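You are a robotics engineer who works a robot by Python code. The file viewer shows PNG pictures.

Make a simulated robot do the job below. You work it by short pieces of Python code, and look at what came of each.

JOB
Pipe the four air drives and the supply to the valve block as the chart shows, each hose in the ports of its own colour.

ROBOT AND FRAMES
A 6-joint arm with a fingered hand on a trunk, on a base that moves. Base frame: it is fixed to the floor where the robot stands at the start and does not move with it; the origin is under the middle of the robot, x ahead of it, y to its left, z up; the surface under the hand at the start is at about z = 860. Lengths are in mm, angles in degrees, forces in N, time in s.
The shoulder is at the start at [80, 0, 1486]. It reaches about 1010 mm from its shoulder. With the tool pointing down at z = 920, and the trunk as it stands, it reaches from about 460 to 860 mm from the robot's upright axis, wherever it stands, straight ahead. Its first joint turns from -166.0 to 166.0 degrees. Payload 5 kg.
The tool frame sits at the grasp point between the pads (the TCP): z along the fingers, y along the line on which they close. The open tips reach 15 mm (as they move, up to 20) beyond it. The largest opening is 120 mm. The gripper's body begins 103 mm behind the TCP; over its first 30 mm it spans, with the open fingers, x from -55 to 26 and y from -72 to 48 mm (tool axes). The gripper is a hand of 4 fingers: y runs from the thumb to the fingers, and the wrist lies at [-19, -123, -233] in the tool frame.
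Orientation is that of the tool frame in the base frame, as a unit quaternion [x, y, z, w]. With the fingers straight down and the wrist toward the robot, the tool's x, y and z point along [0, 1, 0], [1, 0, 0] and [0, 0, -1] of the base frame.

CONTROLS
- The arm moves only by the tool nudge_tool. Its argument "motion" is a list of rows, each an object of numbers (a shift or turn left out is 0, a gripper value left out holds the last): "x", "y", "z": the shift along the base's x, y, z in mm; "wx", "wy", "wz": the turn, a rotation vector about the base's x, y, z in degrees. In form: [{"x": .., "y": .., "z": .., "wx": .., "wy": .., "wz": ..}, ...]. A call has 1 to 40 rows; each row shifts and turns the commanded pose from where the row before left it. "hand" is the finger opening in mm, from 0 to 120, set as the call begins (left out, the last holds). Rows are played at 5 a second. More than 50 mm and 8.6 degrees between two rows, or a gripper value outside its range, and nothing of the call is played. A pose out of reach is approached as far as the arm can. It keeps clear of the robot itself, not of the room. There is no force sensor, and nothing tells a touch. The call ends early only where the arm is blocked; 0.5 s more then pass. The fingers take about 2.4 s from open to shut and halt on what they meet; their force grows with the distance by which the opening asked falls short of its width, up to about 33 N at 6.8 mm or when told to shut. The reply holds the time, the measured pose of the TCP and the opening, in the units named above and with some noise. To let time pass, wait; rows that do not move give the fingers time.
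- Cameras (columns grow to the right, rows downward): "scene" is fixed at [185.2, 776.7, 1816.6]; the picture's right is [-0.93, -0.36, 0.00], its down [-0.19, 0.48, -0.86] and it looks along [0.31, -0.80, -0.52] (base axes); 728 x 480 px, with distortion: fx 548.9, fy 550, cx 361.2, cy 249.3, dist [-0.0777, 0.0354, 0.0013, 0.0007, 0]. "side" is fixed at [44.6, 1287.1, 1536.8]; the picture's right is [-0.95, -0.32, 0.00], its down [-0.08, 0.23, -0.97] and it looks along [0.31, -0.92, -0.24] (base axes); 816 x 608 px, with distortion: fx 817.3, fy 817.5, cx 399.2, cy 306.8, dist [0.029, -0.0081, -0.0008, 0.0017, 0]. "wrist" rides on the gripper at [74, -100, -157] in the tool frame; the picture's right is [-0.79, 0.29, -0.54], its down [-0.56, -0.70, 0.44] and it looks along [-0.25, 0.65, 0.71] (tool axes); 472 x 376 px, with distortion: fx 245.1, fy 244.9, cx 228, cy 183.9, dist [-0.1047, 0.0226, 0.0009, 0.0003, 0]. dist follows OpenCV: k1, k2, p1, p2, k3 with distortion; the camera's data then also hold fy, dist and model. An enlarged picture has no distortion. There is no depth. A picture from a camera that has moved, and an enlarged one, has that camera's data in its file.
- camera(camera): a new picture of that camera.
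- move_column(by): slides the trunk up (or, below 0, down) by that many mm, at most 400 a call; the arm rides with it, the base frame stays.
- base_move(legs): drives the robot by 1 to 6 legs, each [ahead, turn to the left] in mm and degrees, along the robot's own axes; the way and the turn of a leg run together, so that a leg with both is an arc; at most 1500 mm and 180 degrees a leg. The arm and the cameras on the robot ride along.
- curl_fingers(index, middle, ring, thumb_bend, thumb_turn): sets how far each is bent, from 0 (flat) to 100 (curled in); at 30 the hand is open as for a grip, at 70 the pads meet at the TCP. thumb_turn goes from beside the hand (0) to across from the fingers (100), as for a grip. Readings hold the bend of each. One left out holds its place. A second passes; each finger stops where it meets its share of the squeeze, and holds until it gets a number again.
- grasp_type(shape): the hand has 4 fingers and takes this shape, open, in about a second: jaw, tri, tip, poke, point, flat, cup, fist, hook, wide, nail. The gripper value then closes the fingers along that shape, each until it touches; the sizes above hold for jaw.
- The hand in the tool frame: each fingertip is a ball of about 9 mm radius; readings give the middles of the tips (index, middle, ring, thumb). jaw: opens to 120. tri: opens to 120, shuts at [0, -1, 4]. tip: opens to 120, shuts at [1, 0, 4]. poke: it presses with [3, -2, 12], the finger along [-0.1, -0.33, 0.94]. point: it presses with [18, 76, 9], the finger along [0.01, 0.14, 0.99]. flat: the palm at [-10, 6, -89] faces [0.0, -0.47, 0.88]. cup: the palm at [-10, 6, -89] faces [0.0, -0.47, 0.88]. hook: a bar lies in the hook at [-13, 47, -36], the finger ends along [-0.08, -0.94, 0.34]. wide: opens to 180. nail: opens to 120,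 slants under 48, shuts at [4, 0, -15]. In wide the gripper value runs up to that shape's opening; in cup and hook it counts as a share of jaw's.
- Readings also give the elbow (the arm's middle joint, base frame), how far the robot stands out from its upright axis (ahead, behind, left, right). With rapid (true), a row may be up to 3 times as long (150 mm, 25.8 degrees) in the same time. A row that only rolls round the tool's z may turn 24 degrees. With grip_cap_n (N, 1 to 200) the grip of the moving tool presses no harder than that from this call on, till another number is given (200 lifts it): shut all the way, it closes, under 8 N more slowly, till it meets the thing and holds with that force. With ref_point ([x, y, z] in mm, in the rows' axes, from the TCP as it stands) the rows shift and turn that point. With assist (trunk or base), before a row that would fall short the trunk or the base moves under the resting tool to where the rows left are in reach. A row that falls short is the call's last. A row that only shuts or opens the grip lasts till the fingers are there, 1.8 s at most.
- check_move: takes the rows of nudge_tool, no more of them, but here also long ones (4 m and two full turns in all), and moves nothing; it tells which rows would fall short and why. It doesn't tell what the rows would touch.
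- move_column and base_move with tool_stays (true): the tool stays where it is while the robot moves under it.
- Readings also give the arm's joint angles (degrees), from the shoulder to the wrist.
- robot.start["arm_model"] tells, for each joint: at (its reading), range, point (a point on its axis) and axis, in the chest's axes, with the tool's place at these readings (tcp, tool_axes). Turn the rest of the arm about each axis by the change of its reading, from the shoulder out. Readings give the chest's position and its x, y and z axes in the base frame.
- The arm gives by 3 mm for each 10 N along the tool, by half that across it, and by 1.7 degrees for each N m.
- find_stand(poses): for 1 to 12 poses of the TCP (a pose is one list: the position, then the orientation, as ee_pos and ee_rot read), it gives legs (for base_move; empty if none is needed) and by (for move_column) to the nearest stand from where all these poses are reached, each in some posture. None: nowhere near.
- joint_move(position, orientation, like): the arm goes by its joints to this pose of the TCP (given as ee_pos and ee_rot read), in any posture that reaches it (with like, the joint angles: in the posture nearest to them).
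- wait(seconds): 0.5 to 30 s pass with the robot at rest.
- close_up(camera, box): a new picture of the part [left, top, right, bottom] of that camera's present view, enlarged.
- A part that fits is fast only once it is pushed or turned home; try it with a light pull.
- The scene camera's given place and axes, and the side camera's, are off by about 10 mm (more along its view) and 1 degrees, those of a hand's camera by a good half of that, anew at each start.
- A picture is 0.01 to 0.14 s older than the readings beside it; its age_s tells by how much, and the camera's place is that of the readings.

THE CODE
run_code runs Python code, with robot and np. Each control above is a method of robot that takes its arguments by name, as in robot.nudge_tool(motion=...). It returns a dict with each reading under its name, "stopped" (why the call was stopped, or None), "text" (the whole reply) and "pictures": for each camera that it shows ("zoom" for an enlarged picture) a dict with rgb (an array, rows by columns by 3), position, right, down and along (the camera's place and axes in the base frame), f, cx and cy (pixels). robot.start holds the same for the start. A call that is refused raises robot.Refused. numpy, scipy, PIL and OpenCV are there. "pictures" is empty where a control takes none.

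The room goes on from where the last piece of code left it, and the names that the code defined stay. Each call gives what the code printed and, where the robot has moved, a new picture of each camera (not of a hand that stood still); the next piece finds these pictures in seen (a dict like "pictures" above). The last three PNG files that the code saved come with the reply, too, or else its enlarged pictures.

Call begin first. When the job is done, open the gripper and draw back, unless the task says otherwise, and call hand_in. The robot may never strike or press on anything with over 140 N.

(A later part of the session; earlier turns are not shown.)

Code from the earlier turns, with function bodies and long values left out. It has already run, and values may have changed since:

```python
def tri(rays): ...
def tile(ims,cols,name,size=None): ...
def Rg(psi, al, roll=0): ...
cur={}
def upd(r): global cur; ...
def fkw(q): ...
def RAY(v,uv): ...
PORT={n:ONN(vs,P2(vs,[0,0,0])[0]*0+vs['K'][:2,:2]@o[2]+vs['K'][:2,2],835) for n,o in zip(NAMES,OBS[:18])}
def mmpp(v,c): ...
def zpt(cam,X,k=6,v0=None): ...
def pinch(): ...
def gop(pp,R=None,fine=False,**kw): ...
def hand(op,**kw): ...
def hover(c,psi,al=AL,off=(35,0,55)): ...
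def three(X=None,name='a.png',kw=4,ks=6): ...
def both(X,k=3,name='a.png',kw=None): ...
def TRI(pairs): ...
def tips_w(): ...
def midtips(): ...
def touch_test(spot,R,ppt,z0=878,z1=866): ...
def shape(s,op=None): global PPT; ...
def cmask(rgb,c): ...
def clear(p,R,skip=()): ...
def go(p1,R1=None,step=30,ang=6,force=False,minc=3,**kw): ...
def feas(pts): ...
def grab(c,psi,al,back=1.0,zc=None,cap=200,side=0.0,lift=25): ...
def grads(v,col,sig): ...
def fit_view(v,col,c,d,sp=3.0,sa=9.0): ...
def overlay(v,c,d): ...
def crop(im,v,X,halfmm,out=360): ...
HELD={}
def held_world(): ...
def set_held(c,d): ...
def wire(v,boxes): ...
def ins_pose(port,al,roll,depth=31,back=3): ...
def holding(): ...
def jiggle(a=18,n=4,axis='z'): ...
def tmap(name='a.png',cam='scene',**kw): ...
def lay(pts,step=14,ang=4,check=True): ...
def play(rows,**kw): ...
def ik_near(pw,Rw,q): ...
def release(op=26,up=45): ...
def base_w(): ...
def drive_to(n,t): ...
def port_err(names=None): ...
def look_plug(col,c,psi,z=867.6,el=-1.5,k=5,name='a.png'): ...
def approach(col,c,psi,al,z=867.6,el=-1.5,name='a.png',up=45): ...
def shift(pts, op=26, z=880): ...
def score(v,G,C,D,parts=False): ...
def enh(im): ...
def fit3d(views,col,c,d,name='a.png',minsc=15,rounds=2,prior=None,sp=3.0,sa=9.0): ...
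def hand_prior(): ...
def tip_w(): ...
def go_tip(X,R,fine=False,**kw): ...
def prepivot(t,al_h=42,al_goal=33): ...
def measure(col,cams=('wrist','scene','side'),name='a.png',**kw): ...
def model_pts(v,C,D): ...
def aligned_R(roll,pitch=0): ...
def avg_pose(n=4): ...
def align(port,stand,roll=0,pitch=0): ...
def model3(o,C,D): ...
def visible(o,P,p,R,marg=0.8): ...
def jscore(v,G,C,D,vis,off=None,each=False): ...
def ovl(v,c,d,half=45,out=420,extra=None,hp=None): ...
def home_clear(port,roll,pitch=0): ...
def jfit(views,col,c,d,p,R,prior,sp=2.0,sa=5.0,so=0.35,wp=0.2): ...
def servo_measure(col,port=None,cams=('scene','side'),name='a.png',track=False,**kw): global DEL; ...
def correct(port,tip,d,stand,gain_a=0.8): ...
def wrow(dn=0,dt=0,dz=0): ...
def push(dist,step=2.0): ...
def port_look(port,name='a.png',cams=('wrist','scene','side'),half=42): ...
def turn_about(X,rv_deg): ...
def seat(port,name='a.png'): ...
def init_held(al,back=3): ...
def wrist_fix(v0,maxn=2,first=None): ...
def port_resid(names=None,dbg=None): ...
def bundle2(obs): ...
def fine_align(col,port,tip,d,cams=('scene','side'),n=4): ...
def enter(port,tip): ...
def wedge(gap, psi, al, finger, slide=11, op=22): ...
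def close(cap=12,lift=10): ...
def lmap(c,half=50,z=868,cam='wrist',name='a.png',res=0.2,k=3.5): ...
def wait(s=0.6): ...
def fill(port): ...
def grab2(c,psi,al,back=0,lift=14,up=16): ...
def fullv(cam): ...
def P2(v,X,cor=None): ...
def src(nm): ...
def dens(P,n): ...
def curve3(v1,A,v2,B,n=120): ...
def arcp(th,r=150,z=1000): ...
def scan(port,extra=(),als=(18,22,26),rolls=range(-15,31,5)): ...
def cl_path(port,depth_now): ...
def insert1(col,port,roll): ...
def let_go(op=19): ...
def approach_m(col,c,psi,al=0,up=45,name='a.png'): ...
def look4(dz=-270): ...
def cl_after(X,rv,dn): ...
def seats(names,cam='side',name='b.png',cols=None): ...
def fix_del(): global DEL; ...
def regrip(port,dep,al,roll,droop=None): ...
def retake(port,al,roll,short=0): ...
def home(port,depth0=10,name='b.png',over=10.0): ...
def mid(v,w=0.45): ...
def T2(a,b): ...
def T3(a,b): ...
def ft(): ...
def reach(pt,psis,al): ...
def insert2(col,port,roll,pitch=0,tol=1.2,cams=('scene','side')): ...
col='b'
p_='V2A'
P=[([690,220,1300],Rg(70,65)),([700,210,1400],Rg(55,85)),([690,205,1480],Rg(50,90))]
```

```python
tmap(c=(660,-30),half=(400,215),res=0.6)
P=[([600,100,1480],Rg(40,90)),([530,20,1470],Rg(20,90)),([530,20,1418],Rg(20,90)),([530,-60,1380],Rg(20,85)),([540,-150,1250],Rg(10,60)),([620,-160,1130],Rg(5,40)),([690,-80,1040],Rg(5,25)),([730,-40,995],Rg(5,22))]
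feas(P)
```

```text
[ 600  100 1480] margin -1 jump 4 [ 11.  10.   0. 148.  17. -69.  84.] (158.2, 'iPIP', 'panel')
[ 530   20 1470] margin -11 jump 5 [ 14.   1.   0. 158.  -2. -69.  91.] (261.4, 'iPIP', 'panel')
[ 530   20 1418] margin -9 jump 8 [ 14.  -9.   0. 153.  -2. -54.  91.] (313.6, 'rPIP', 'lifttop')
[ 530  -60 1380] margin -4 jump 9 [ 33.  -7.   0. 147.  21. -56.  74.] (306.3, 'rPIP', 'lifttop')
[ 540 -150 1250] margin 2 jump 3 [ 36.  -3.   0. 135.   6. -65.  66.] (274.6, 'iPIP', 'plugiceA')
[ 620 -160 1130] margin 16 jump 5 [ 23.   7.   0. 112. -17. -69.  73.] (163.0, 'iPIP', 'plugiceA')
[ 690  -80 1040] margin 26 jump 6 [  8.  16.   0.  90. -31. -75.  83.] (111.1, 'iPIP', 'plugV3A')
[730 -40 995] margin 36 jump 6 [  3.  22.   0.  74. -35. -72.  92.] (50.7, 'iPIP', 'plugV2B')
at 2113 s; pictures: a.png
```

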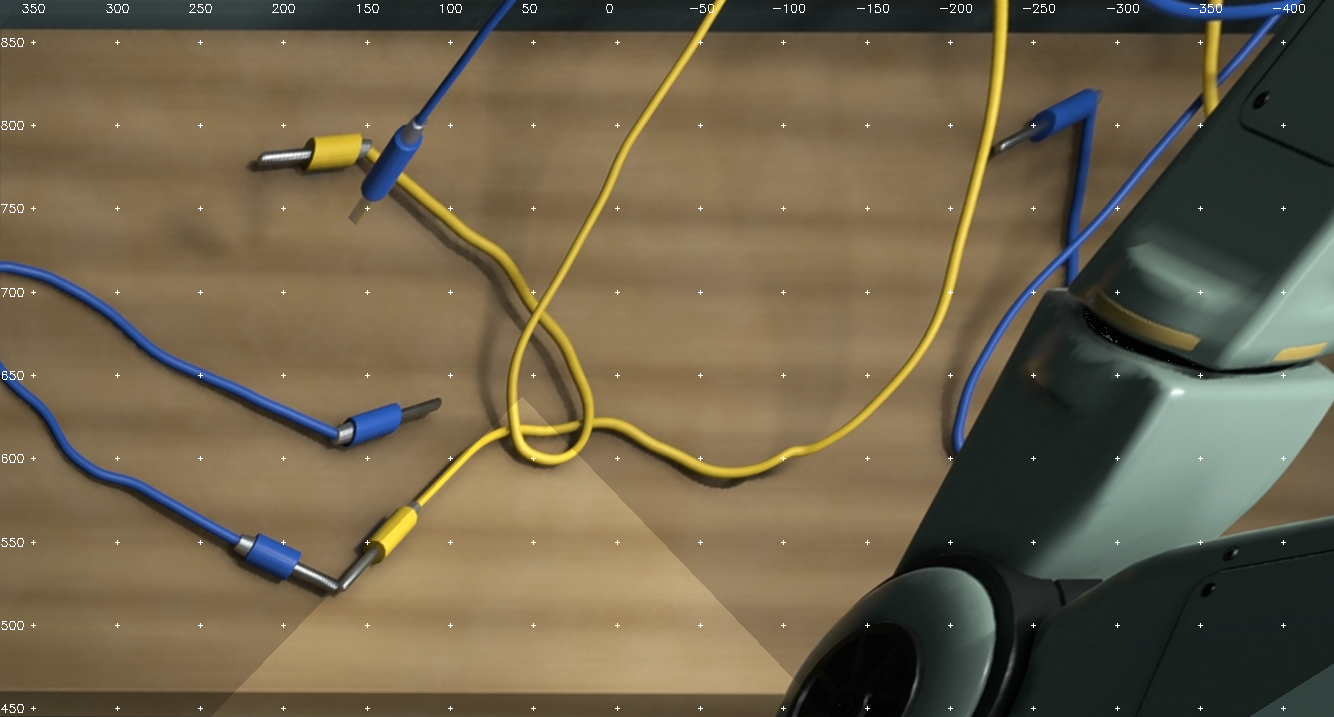

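```python
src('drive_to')
drive_to(-80,40)
print(pinch(),base_w())
P=[([560,70,1480],Rg(40,90)),([520,25,1460],Rg(30,90))]
feas(P+[([520,25,1418],Rg(30,90)),([520,-50,1380],Rg(20,85)),([530,-140,1250],Rg(10,60)),([620,-150,1130],Rg(5,40)),([690,-80,1040],Rg(5,25)),([730,-40,995],Rg(5,22))])
lay(P,step=8);wait(2)
both([520,25,920],3,'a.png')
```

```text
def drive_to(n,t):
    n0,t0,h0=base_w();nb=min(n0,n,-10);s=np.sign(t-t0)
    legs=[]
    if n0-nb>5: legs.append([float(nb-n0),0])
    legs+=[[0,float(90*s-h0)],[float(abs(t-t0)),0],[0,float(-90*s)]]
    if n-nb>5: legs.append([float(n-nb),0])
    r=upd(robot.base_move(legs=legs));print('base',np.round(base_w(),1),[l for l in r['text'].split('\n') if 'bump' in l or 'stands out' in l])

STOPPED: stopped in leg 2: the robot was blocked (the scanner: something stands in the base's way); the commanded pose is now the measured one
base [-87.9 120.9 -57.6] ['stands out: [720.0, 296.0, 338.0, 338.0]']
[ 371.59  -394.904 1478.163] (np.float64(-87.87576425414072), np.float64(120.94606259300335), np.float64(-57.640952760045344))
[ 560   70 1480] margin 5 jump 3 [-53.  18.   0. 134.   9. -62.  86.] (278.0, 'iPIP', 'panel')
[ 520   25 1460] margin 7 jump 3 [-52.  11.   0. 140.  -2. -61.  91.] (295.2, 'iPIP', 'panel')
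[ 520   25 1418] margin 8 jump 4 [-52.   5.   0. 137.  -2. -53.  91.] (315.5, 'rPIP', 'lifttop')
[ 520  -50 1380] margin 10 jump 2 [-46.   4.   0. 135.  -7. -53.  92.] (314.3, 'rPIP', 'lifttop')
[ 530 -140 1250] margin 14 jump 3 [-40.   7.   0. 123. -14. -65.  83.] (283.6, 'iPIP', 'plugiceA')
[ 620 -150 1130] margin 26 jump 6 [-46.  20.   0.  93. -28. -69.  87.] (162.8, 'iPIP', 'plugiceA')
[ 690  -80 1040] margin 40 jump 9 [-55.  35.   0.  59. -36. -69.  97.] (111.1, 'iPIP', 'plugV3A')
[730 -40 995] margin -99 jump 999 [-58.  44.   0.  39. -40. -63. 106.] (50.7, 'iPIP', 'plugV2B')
at 2139 s; pictures: scene, wrist, side, a.png
```

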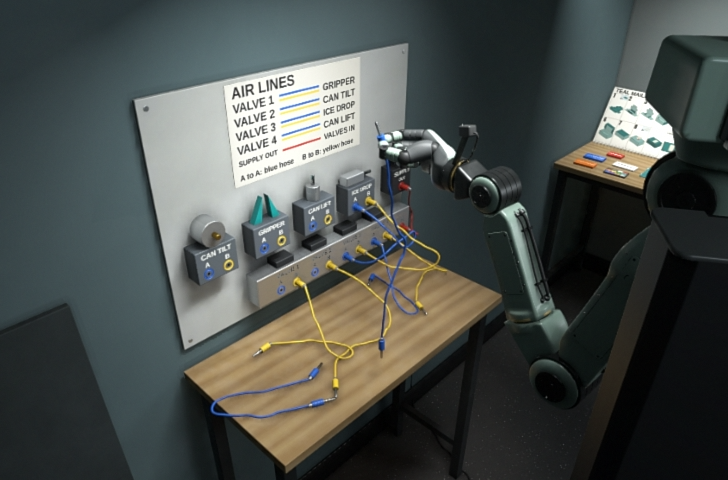

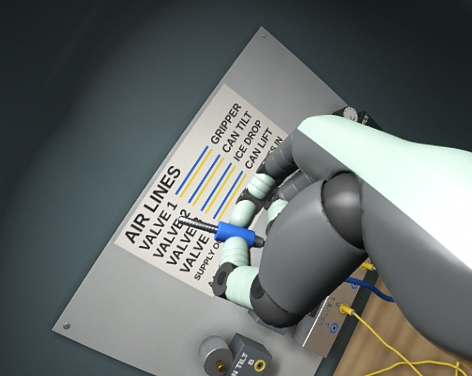

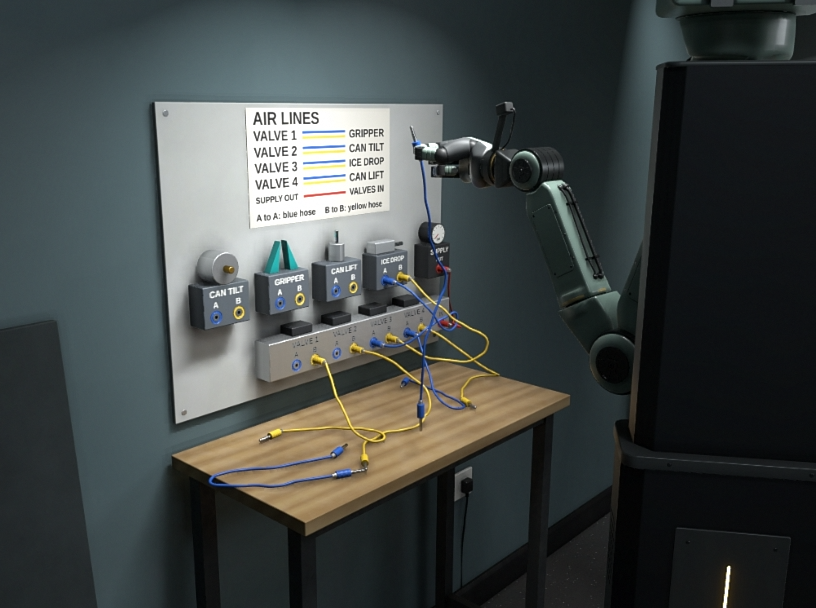

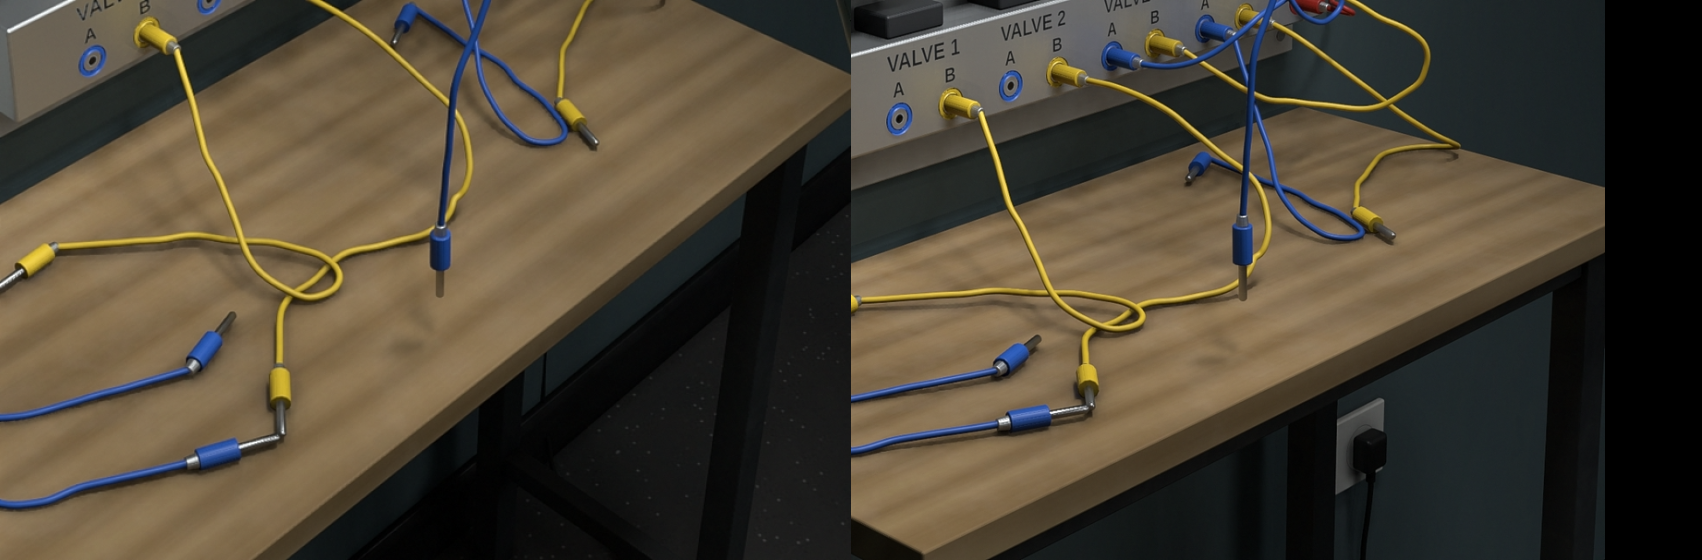

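```python
def T2(vs,a,b):
    X,e=tri([RAY(vs[0],(a[0]*480/560,a[1]*480/560)),RAY(vs[1],((b[0]-850)*608/560,b[1]*608/560))]);return X.round(),np.round(e,1)
vs=both([520,25,920],3,None) if False else [zpt('scene',[520,25,920],3),zpt('side',[520,25,920],3)]
X,e=T2(vs,(440,297),(1243,299));print(X,e,pinch())
off=pinch()-X
g=np.array([522,25,860])+off
lay([(g+[0,0,12],Rg(30,90))],step=6);wait(1.5)
lay([(g+[0,-6,-3],Rg(30,90)),(g+[0,-60,-14],Rg(30,90)),(g+[0,-130,-60],Rg(25,85))],step=6);wait(0.5)
vs=both([520,0,920],3,'a.png')
```

```text
[506.  23. 908.] [0.4 0.4] [ 514.118   26.608 1457.597]
at 2149 s; pictures: scene, wrist, side, a.png
```

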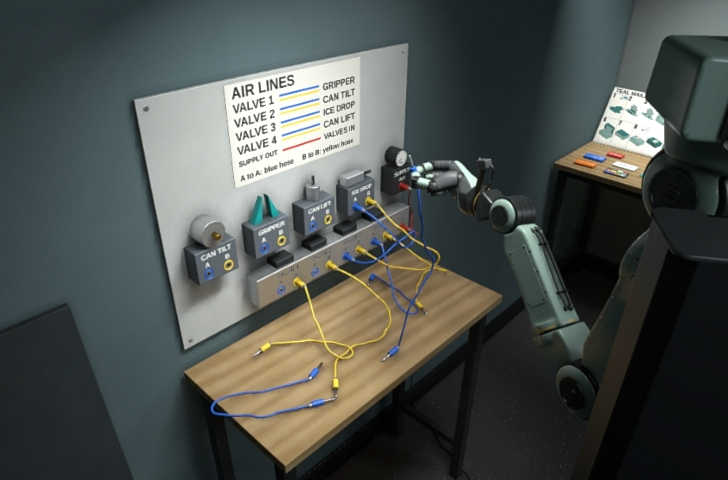

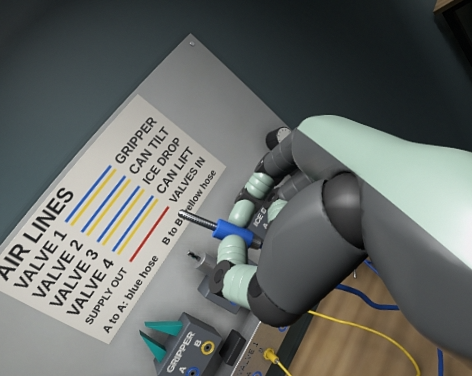

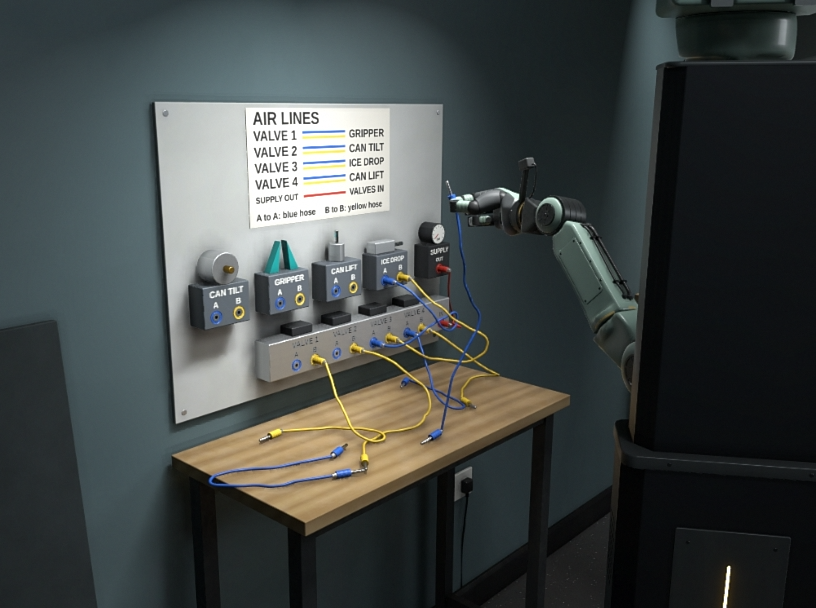

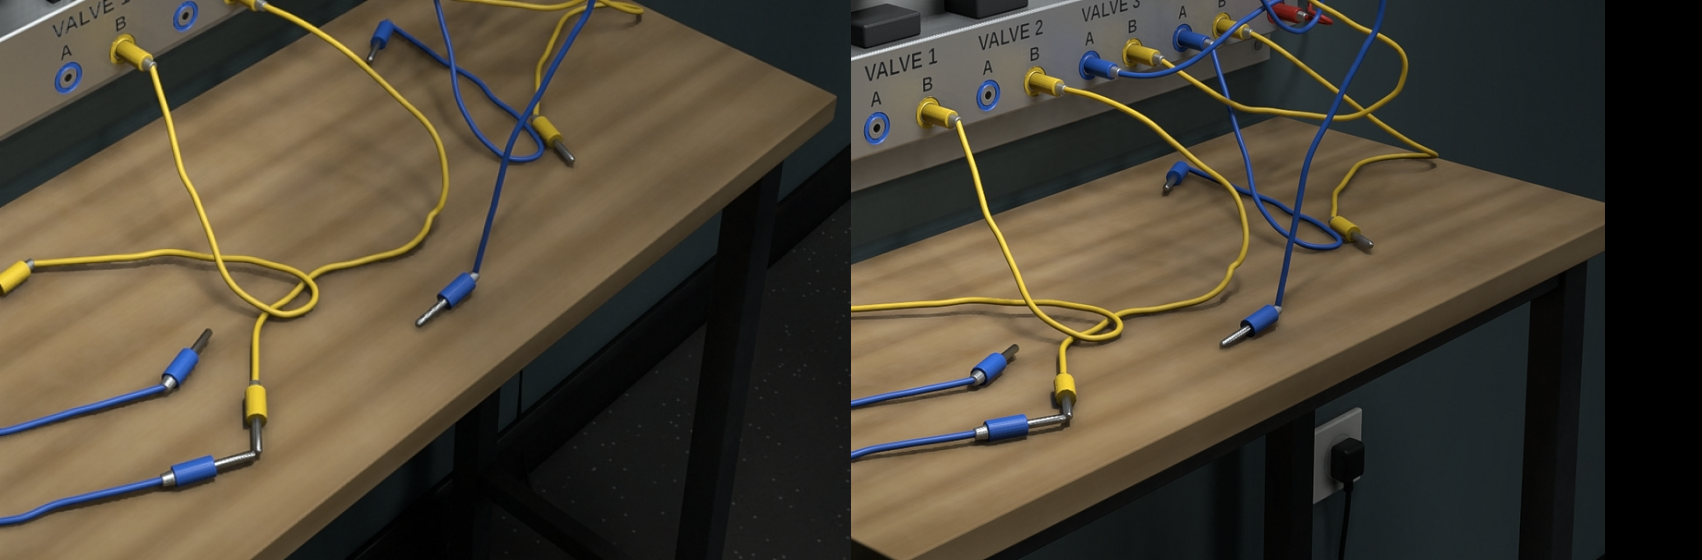

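```python
P=[([535,-190,1270],Rg(15,70)),([570,-210,1180],Rg(5,50)),([620,-170,1120],Rg(5,35))]
feas(P);lay(P,step=8);wait(0.5)
vs=both([580,-80,950],2.6,'a.png')
```

```text
[ 535 -190 1270] margin 21 jump 2 [-29.   7.   0. 119.   5. -53.  73.] (278.2, 'rPIP', 'plugiceB')
[ 570 -210 1180] margin 27 jump 6 [-37.  14.   0. 106. -18. -64.  81.] (224.5, 'iPIP', 'plugiceB')
[ 620 -170 1120] margin 35 jump 6 [-45.  23.   0.  90. -27. -71.  83.] (160.8, 'iPIP', 'plugiceB')
at 2158 s; pictures: scene, wrist, side, a.png
```

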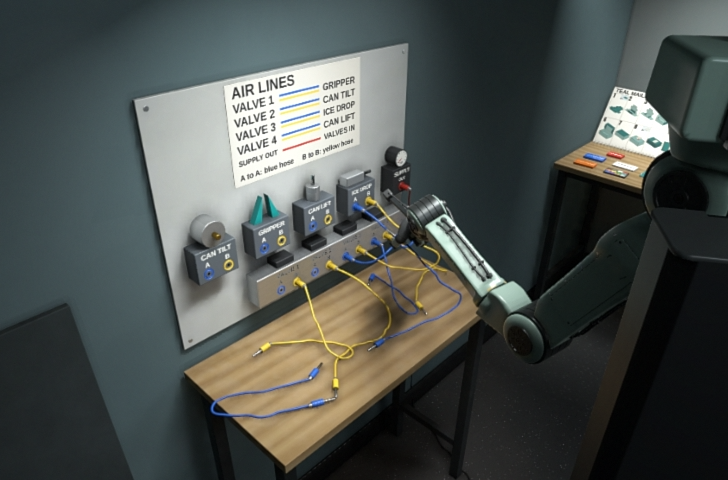

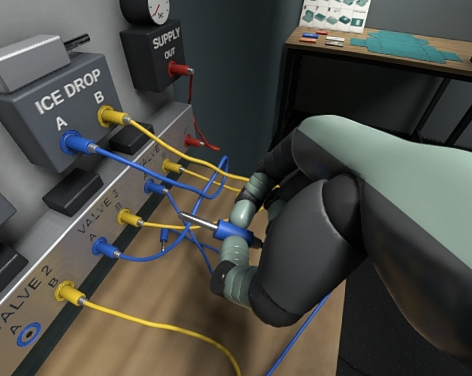

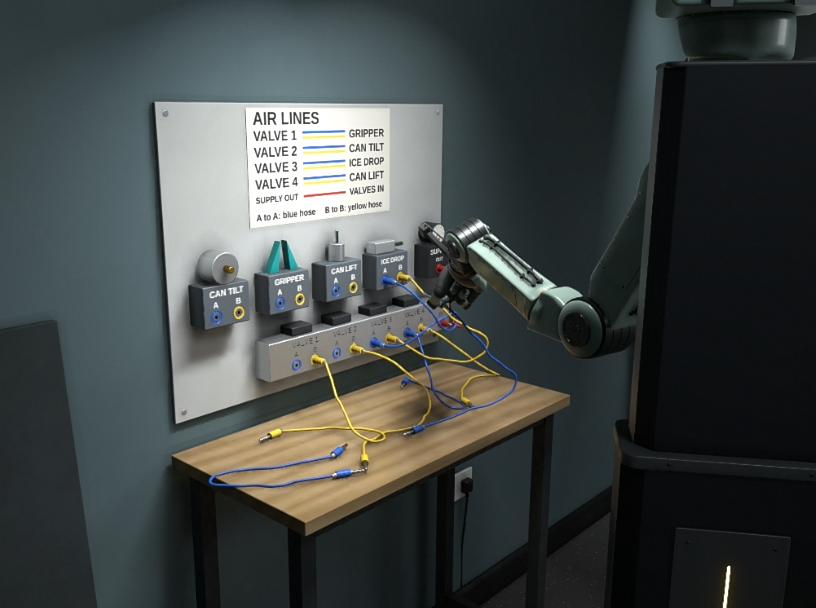

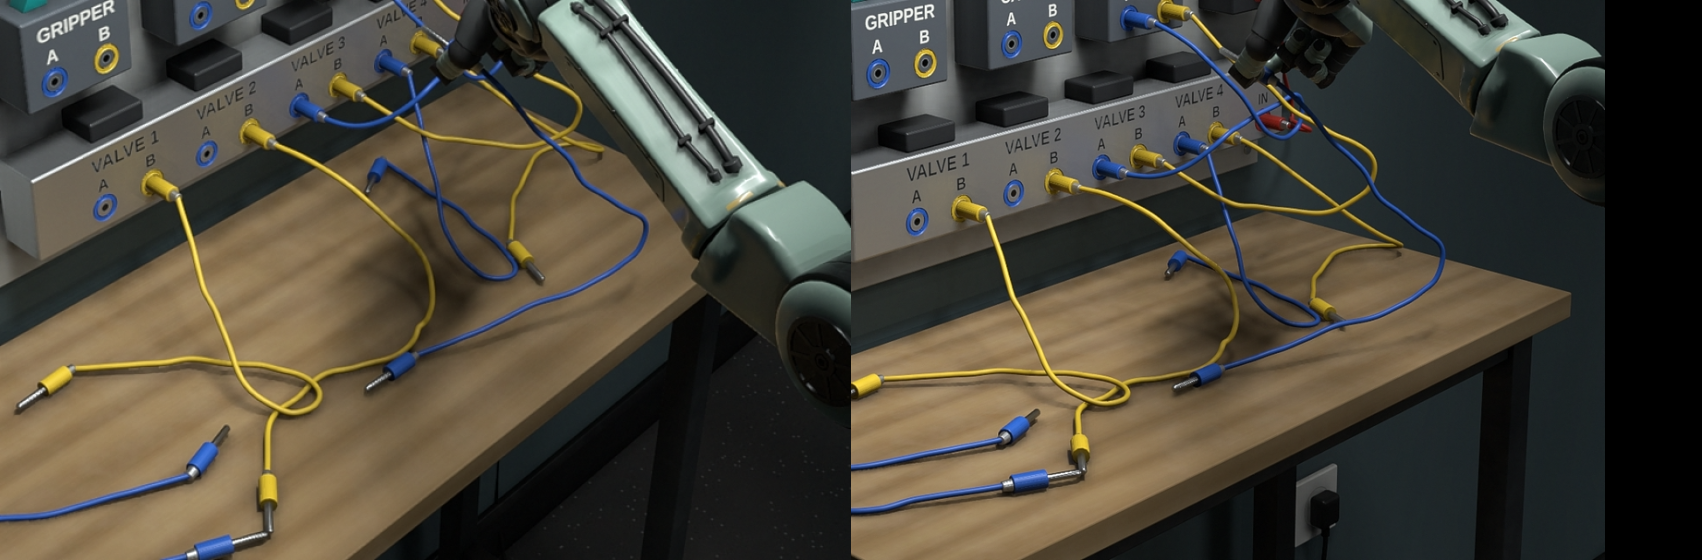

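```python
r=upd(robot.base_move(legs=[[130,0],[0,57.6],[25,0]],tool_stays=True));print(base_w(),pinch(),cur['joint angles'])
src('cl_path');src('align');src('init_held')
scan('V2A',als=(18,22,26,32),rolls=range(-6,7,3))
```

```text
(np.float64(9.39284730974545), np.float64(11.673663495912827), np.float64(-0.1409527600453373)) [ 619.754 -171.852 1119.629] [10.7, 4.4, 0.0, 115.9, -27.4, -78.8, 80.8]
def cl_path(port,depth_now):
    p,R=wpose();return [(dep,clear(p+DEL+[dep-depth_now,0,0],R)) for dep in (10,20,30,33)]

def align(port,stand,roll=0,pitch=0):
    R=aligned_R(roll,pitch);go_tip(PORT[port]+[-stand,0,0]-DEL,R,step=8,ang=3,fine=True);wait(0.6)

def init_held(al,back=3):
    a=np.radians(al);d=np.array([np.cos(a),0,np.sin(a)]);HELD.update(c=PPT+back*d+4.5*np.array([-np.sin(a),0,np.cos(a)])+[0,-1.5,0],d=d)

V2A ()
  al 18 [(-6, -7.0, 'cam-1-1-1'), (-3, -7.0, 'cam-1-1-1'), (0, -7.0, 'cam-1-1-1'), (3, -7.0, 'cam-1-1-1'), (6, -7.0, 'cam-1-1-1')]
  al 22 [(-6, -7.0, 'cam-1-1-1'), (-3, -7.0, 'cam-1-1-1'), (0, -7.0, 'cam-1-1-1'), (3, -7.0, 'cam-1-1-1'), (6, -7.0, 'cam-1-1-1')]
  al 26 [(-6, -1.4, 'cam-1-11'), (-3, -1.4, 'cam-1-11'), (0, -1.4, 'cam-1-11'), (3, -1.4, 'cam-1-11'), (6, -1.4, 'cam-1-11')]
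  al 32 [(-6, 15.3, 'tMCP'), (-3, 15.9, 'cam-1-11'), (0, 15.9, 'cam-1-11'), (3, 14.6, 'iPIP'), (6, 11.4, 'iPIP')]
at 2171 s; pictures: scene, wrist, side
```

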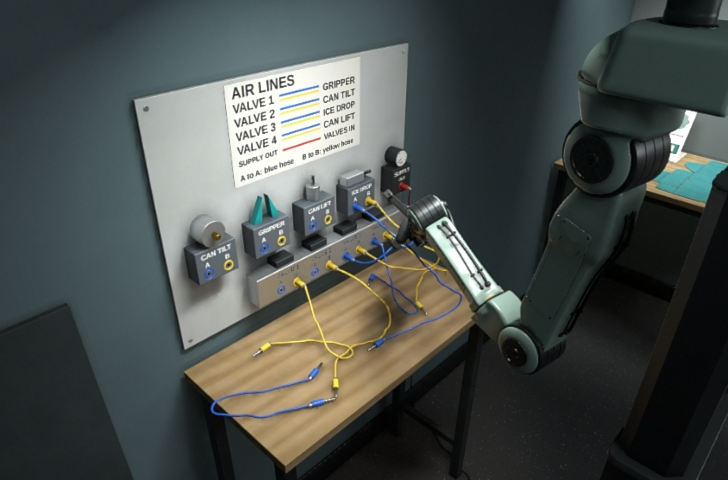

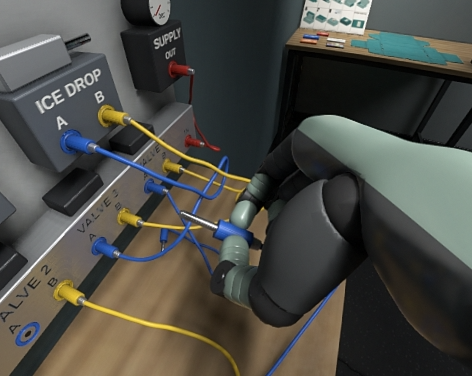

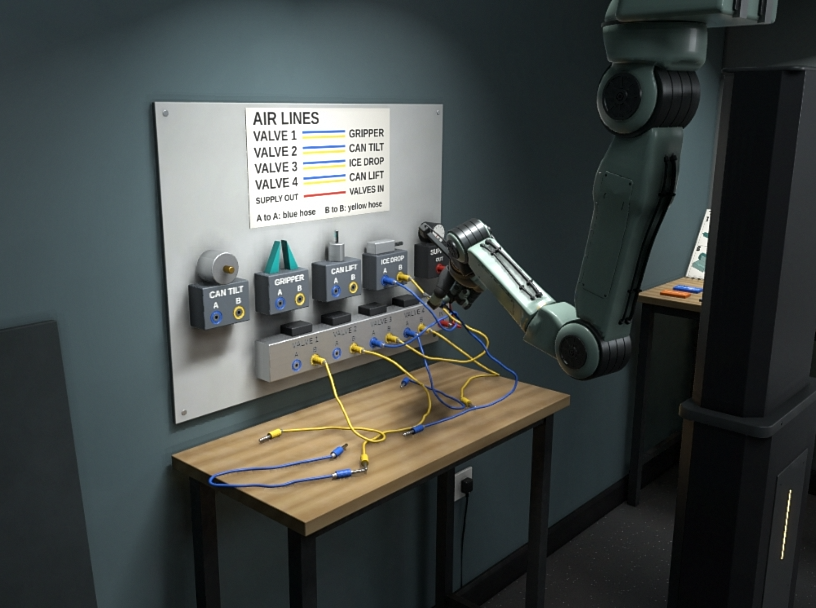

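```python
print(col,p_,HELD)
lay([([680,-70,1060],Rg(5,28))],step=8)
go_tip(PORT[p_]+[-42,0,0],Rg(3,24,0),step=8);wait(0.8)
tip,d,vv=servo_measure(col,p_,sp=2.5,sa=8)
```

```text
b V2A {'c': array([  5.08 ,  -1.8  , -10.545]), 'd': array([0.94 , 0.   , 0.342]), 'p': array([ 754.53 , -414.212,  979.   ]), 'R': array([[ 0.875, -0.007,  0.485],
       [-0.007, -1.   , -0.003],
       [ 0.485, -0.001, -0.875]])}
del [-0.1 -0.2  0.1] ['V2A'] [('wr', 57, 0.49), ('sc', 15, 0.45), ('si', 23, 0.24)] off [ 0.5 -0.5  6.2] al 17.1 yaw -3.0
  tip-port [-44.3   0.7   3.1] dir t 5.8 z 7.0
at 2180 s; pictures: scene, wrist, side, a.png
```

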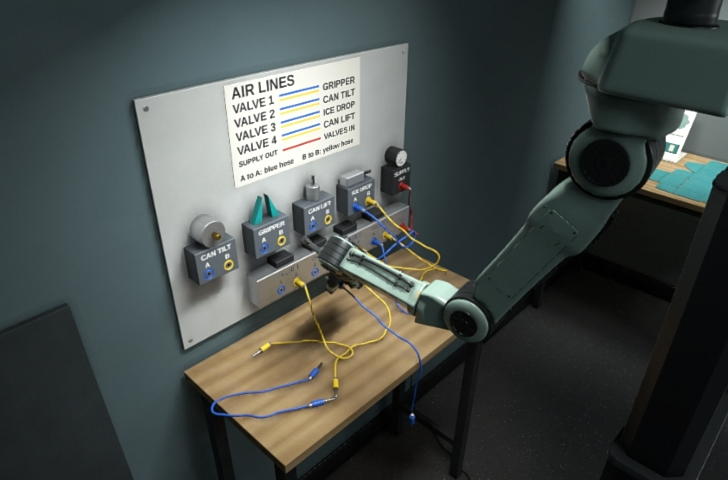

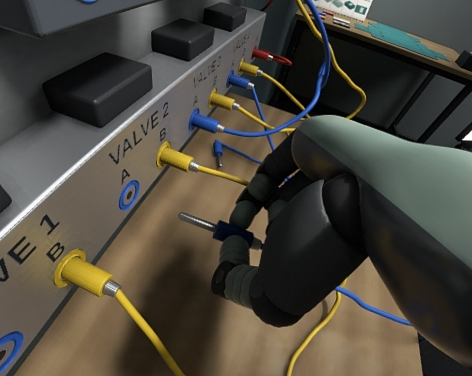

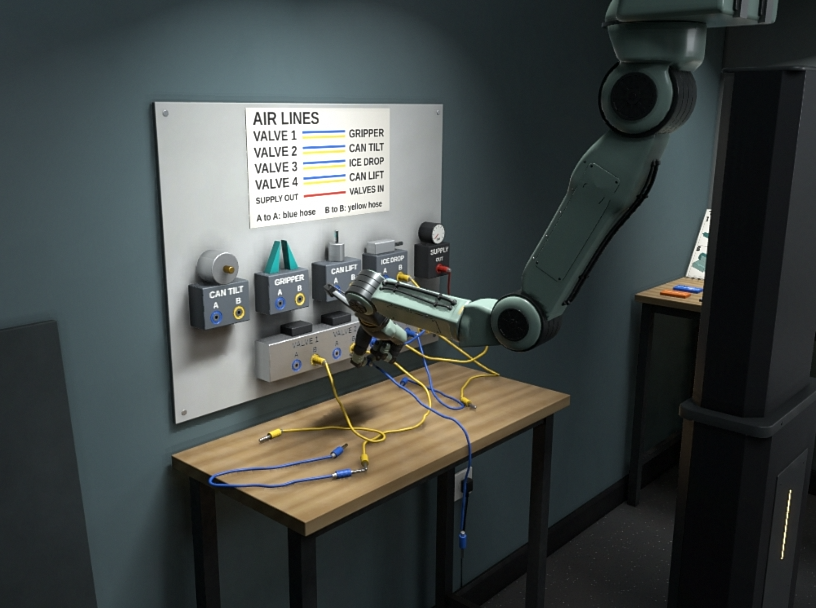

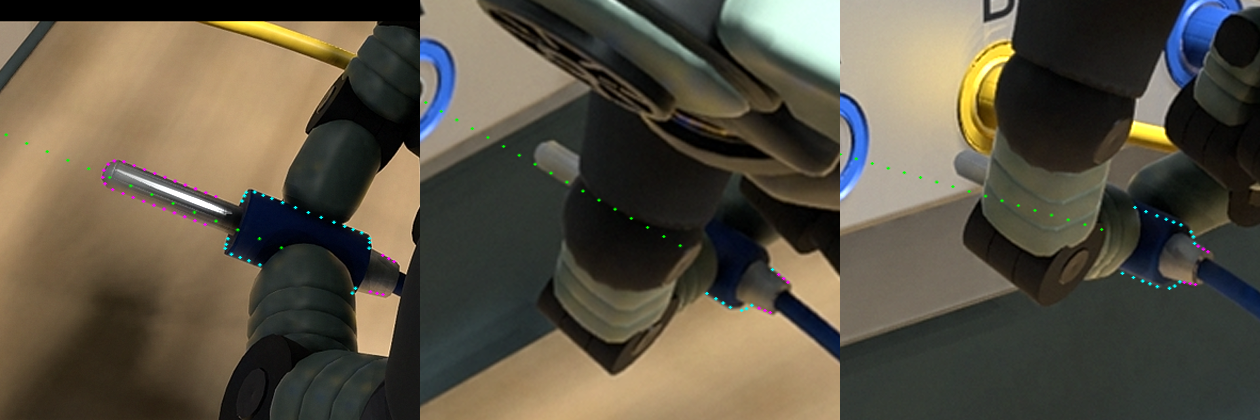

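```python
lay([([660,-50,1080],Rg(5,35))],step=8)
upd(robot.base_move(legs=[[-80,0]],tool_stays=True));print(base_w())
P=[([560,-60,1200],Rg(10,55)),([530,-60,1300],Rg(15,75))]
feas(P+[([560,-70,1400],Rg(20,85)),([600,-80,1470],Rg(20,90))]);lay(P,step=8);wait(1)
vs=both([480,-60,950],2.4,'a.png')
```

```text
(np.float64(-70.77388728333503), np.float64(10.36421144158056), np.float64(-0.1409527600453373))
[ 560  -60 1200] margin 18 jump 7 [ -3.   0.   0. 125. -33. -71.  97.] (160.1, 'iPIP', 'plugiceA')
[ 530  -60 1300] margin 11 jump 4 [  1.  -6.   0. 136. -25. -56. 100.] (261.8, 'iPIP', 'plugiceA')
[ 560  -70 1400] margin 9 jump 4 [  7.   5.   0. 138. -11. -58.  94.] (284.0, 'rPIP', 'lifttop')
[ 600  -80 1470] margin 10 jump 4 [  8.  16.   0. 135. -10. -61.  95.] (260.9, 'iPIP', 'panel')
at 2196 s; pictures: scene, wrist, side, a.png
```

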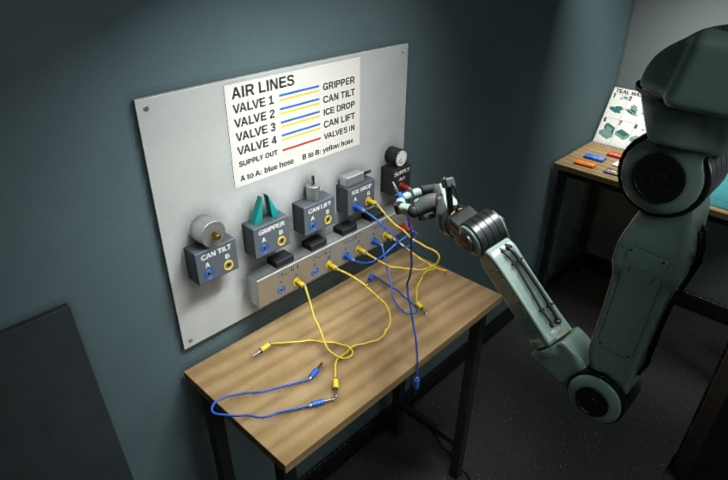

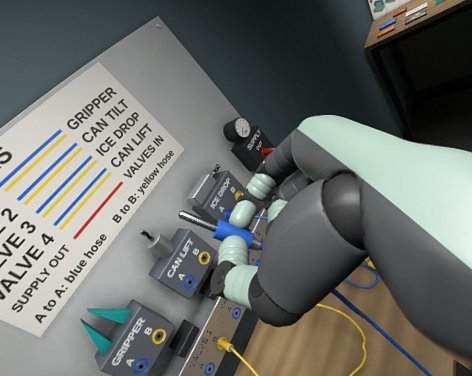

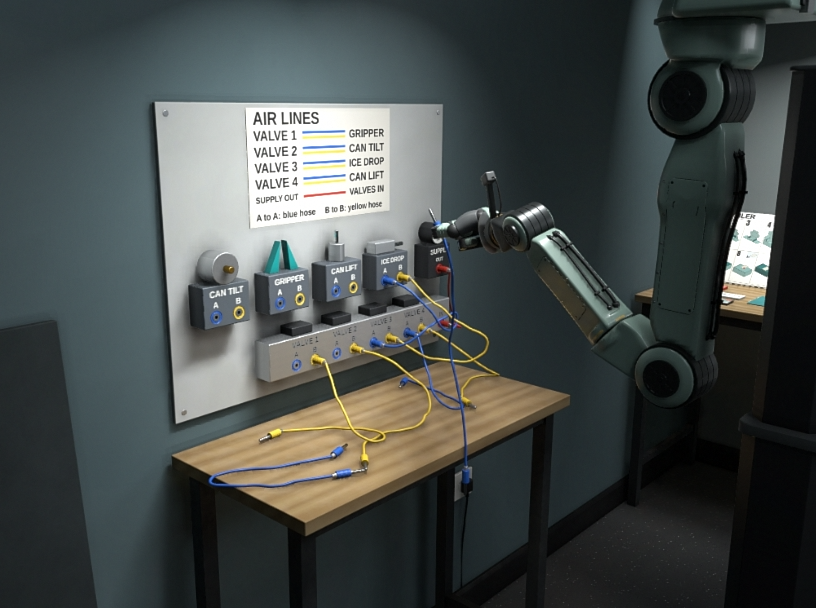

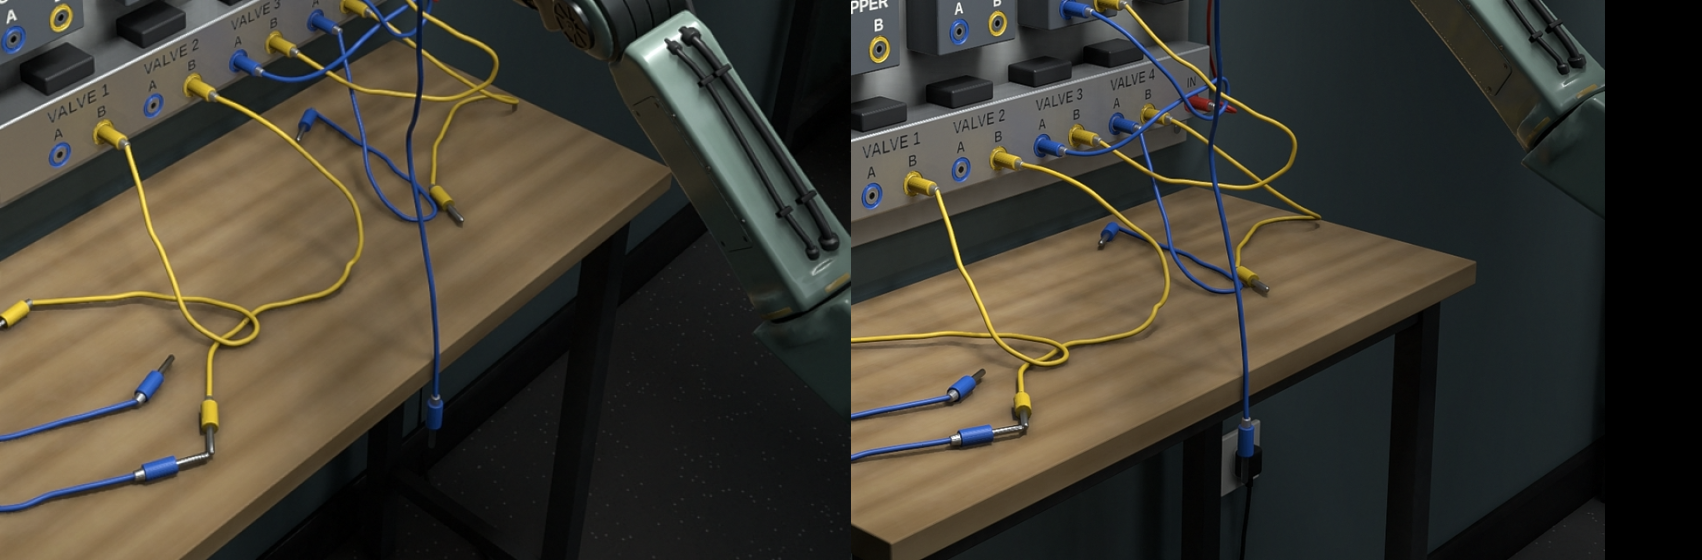

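```python
P=[([505,-60,1330],Rg(20,80)),([515,-60,1420],Rg(25,85)),([525,-60,1470],Rg(25,88))]
feas(P);lay(P,step=5);wait(2)
print(cur['opening'])
vs=both([520,-60,950],2.4,'a.png')
```

```text
[ 505  -60 1330] margin 5 jump 6 [  7.  -9.   0. 142. -13. -52.  94.] (314.7, 'iPIP', 'lifttop')
[ 515  -60 1420] margin 0 jump 4 [ 11.   2.   0. 147.  -1. -63.  87.] (324.4, 'rPIP', 'lifttop')
[ 525  -60 1470] margin -1 jump 4 [ 11.  10.   0. 148.  -1. -69.  89.] (330.1, 'iPIP', 'panel')
Traceback (most recent call last):
  File "code296", line 2, in <module>
    feas(P);lay(P,step=5);wait(2)
            ~~~^^^^^^^^^^
  File "code39", line 7, in lay
    if mm<0.2 or jm>25 or cl[0]<min(3,clear(p0,R0)[0]-1): raise Exception('lay infeasible %s %s %s'%(mm,jm,cl))
                                                          ^^^^^^^^^^^^^^^^^^^^^^^^^^^^^^^^^^^^^^^^^^^^^^^^^^^^^
Exception: lay infeasible -0.8403471925523718 1.6745623221799804 (305.8, 'iPIP', 'lifttop')
at 2196 s; pictures: none, as the robot has not moved
```

```python
P=[([510,-60,1330],Rg(20,80)),([530,-60,1420],Rg(20,85)),([550,-60,1470],Rg(20,88))]
feas(P);lay(P,step=5);wait(2)
print(cur['opening'])
vs=both([550,-60,950],2.4,'a.png')
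```

```text
[ 510  -60 1330] margin 6 jump 6 [  6.  -8.   0. 141. -14. -52.  94.] (312.2, 'iPIP', 'lifttop')
[ 530  -60 1420] margin 2 jump 3 [  6.   4.   0. 145. -12. -63.  93.] (316.6, 'rPIP', 'lifttop')
[ 550  -60 1470] margin 3 jump 4 [  6.  12.   0. 144. -12. -68.  94.] (310.8, 'iPIP', 'panel')
7.2
at 2207 s; pictures: scene, wrist, side, a.png
```

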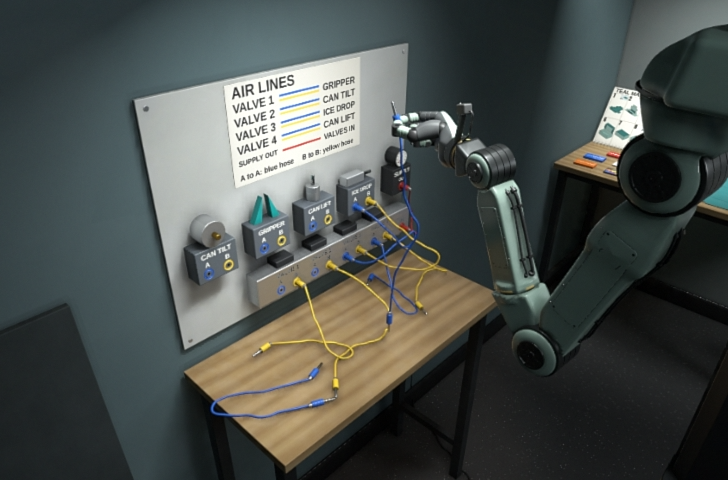

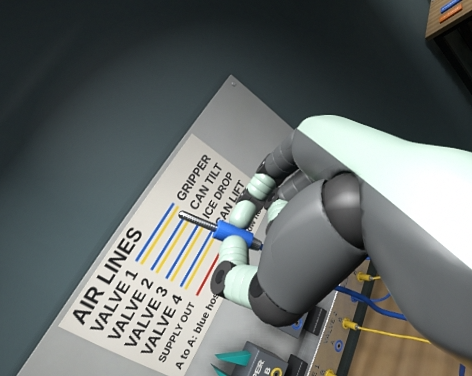

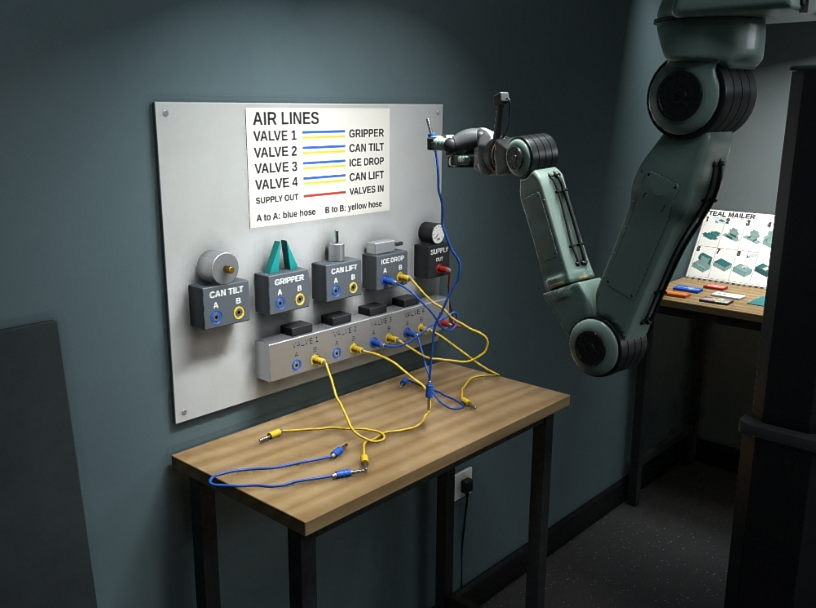

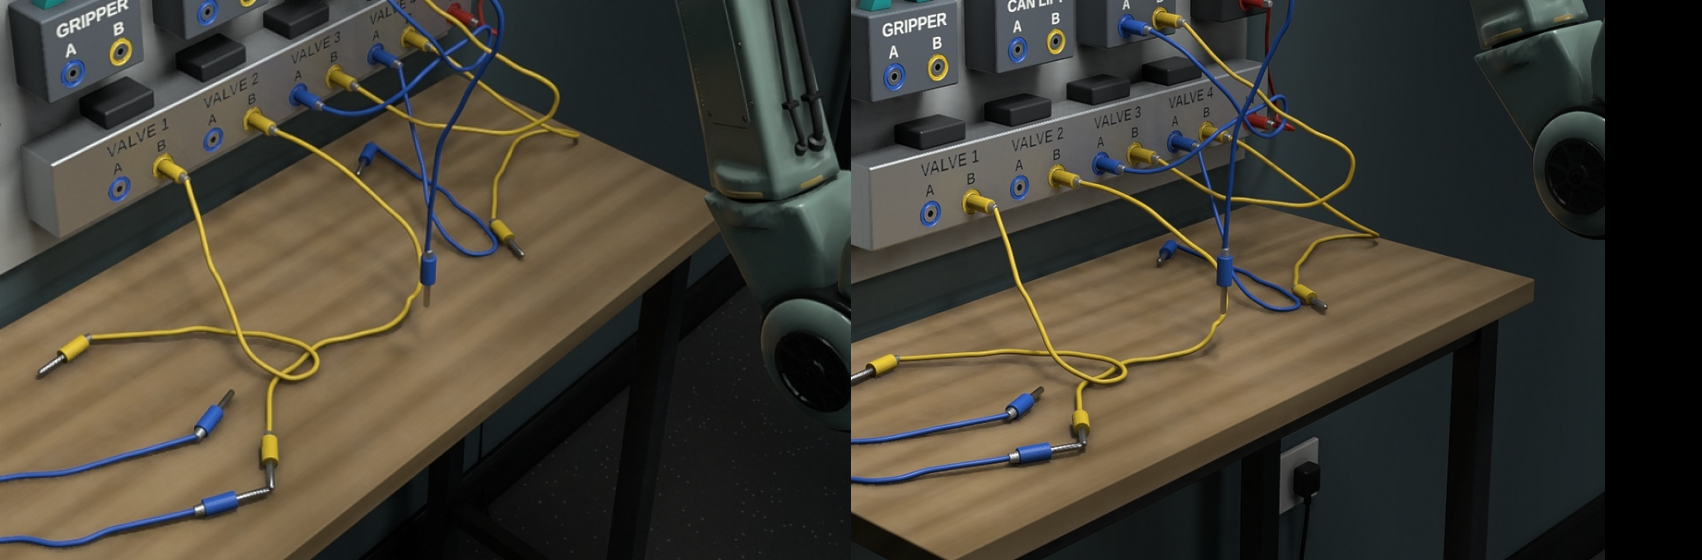

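```python
X,e=T2(vs,(427,306),(1224,312));off=pinch()-X;print(X,e,off)
g=np.array([735,-148,860])+off
P=[(g+[-110,0,70],Rg(15,88)),(g+[-30,0,40],Rg(15,88)),(g+[0,0,14],Rg(15,88))]
feas(P);lay(P,step=6);wait(2)
vs=both([720,-148,950],3,'a.png')
```

```text
[547. -59. 918.] [3.3 3.3] [  4.061  -2.942 552.651]
[ 629. -151. 1483.] margin 6 jump 3 [ 14.  23.   0. 128.  -8. -63.  93.] (237.3, 'iPIP', 'panel')
[ 709. -151. 1453.] margin 24 jump 5 [ 12.  27.   0. 112. -13. -52.  97.] (157.3, 'iPIP', 'panel')
[ 739. -151. 1427.] margin 38 jump 4 [ 11.  28.   0. 105. -15. -46. 100.] (127.3, 'iPIP', 'panel')
at 2220 s; pictures: scene, wrist, side, a.png
```

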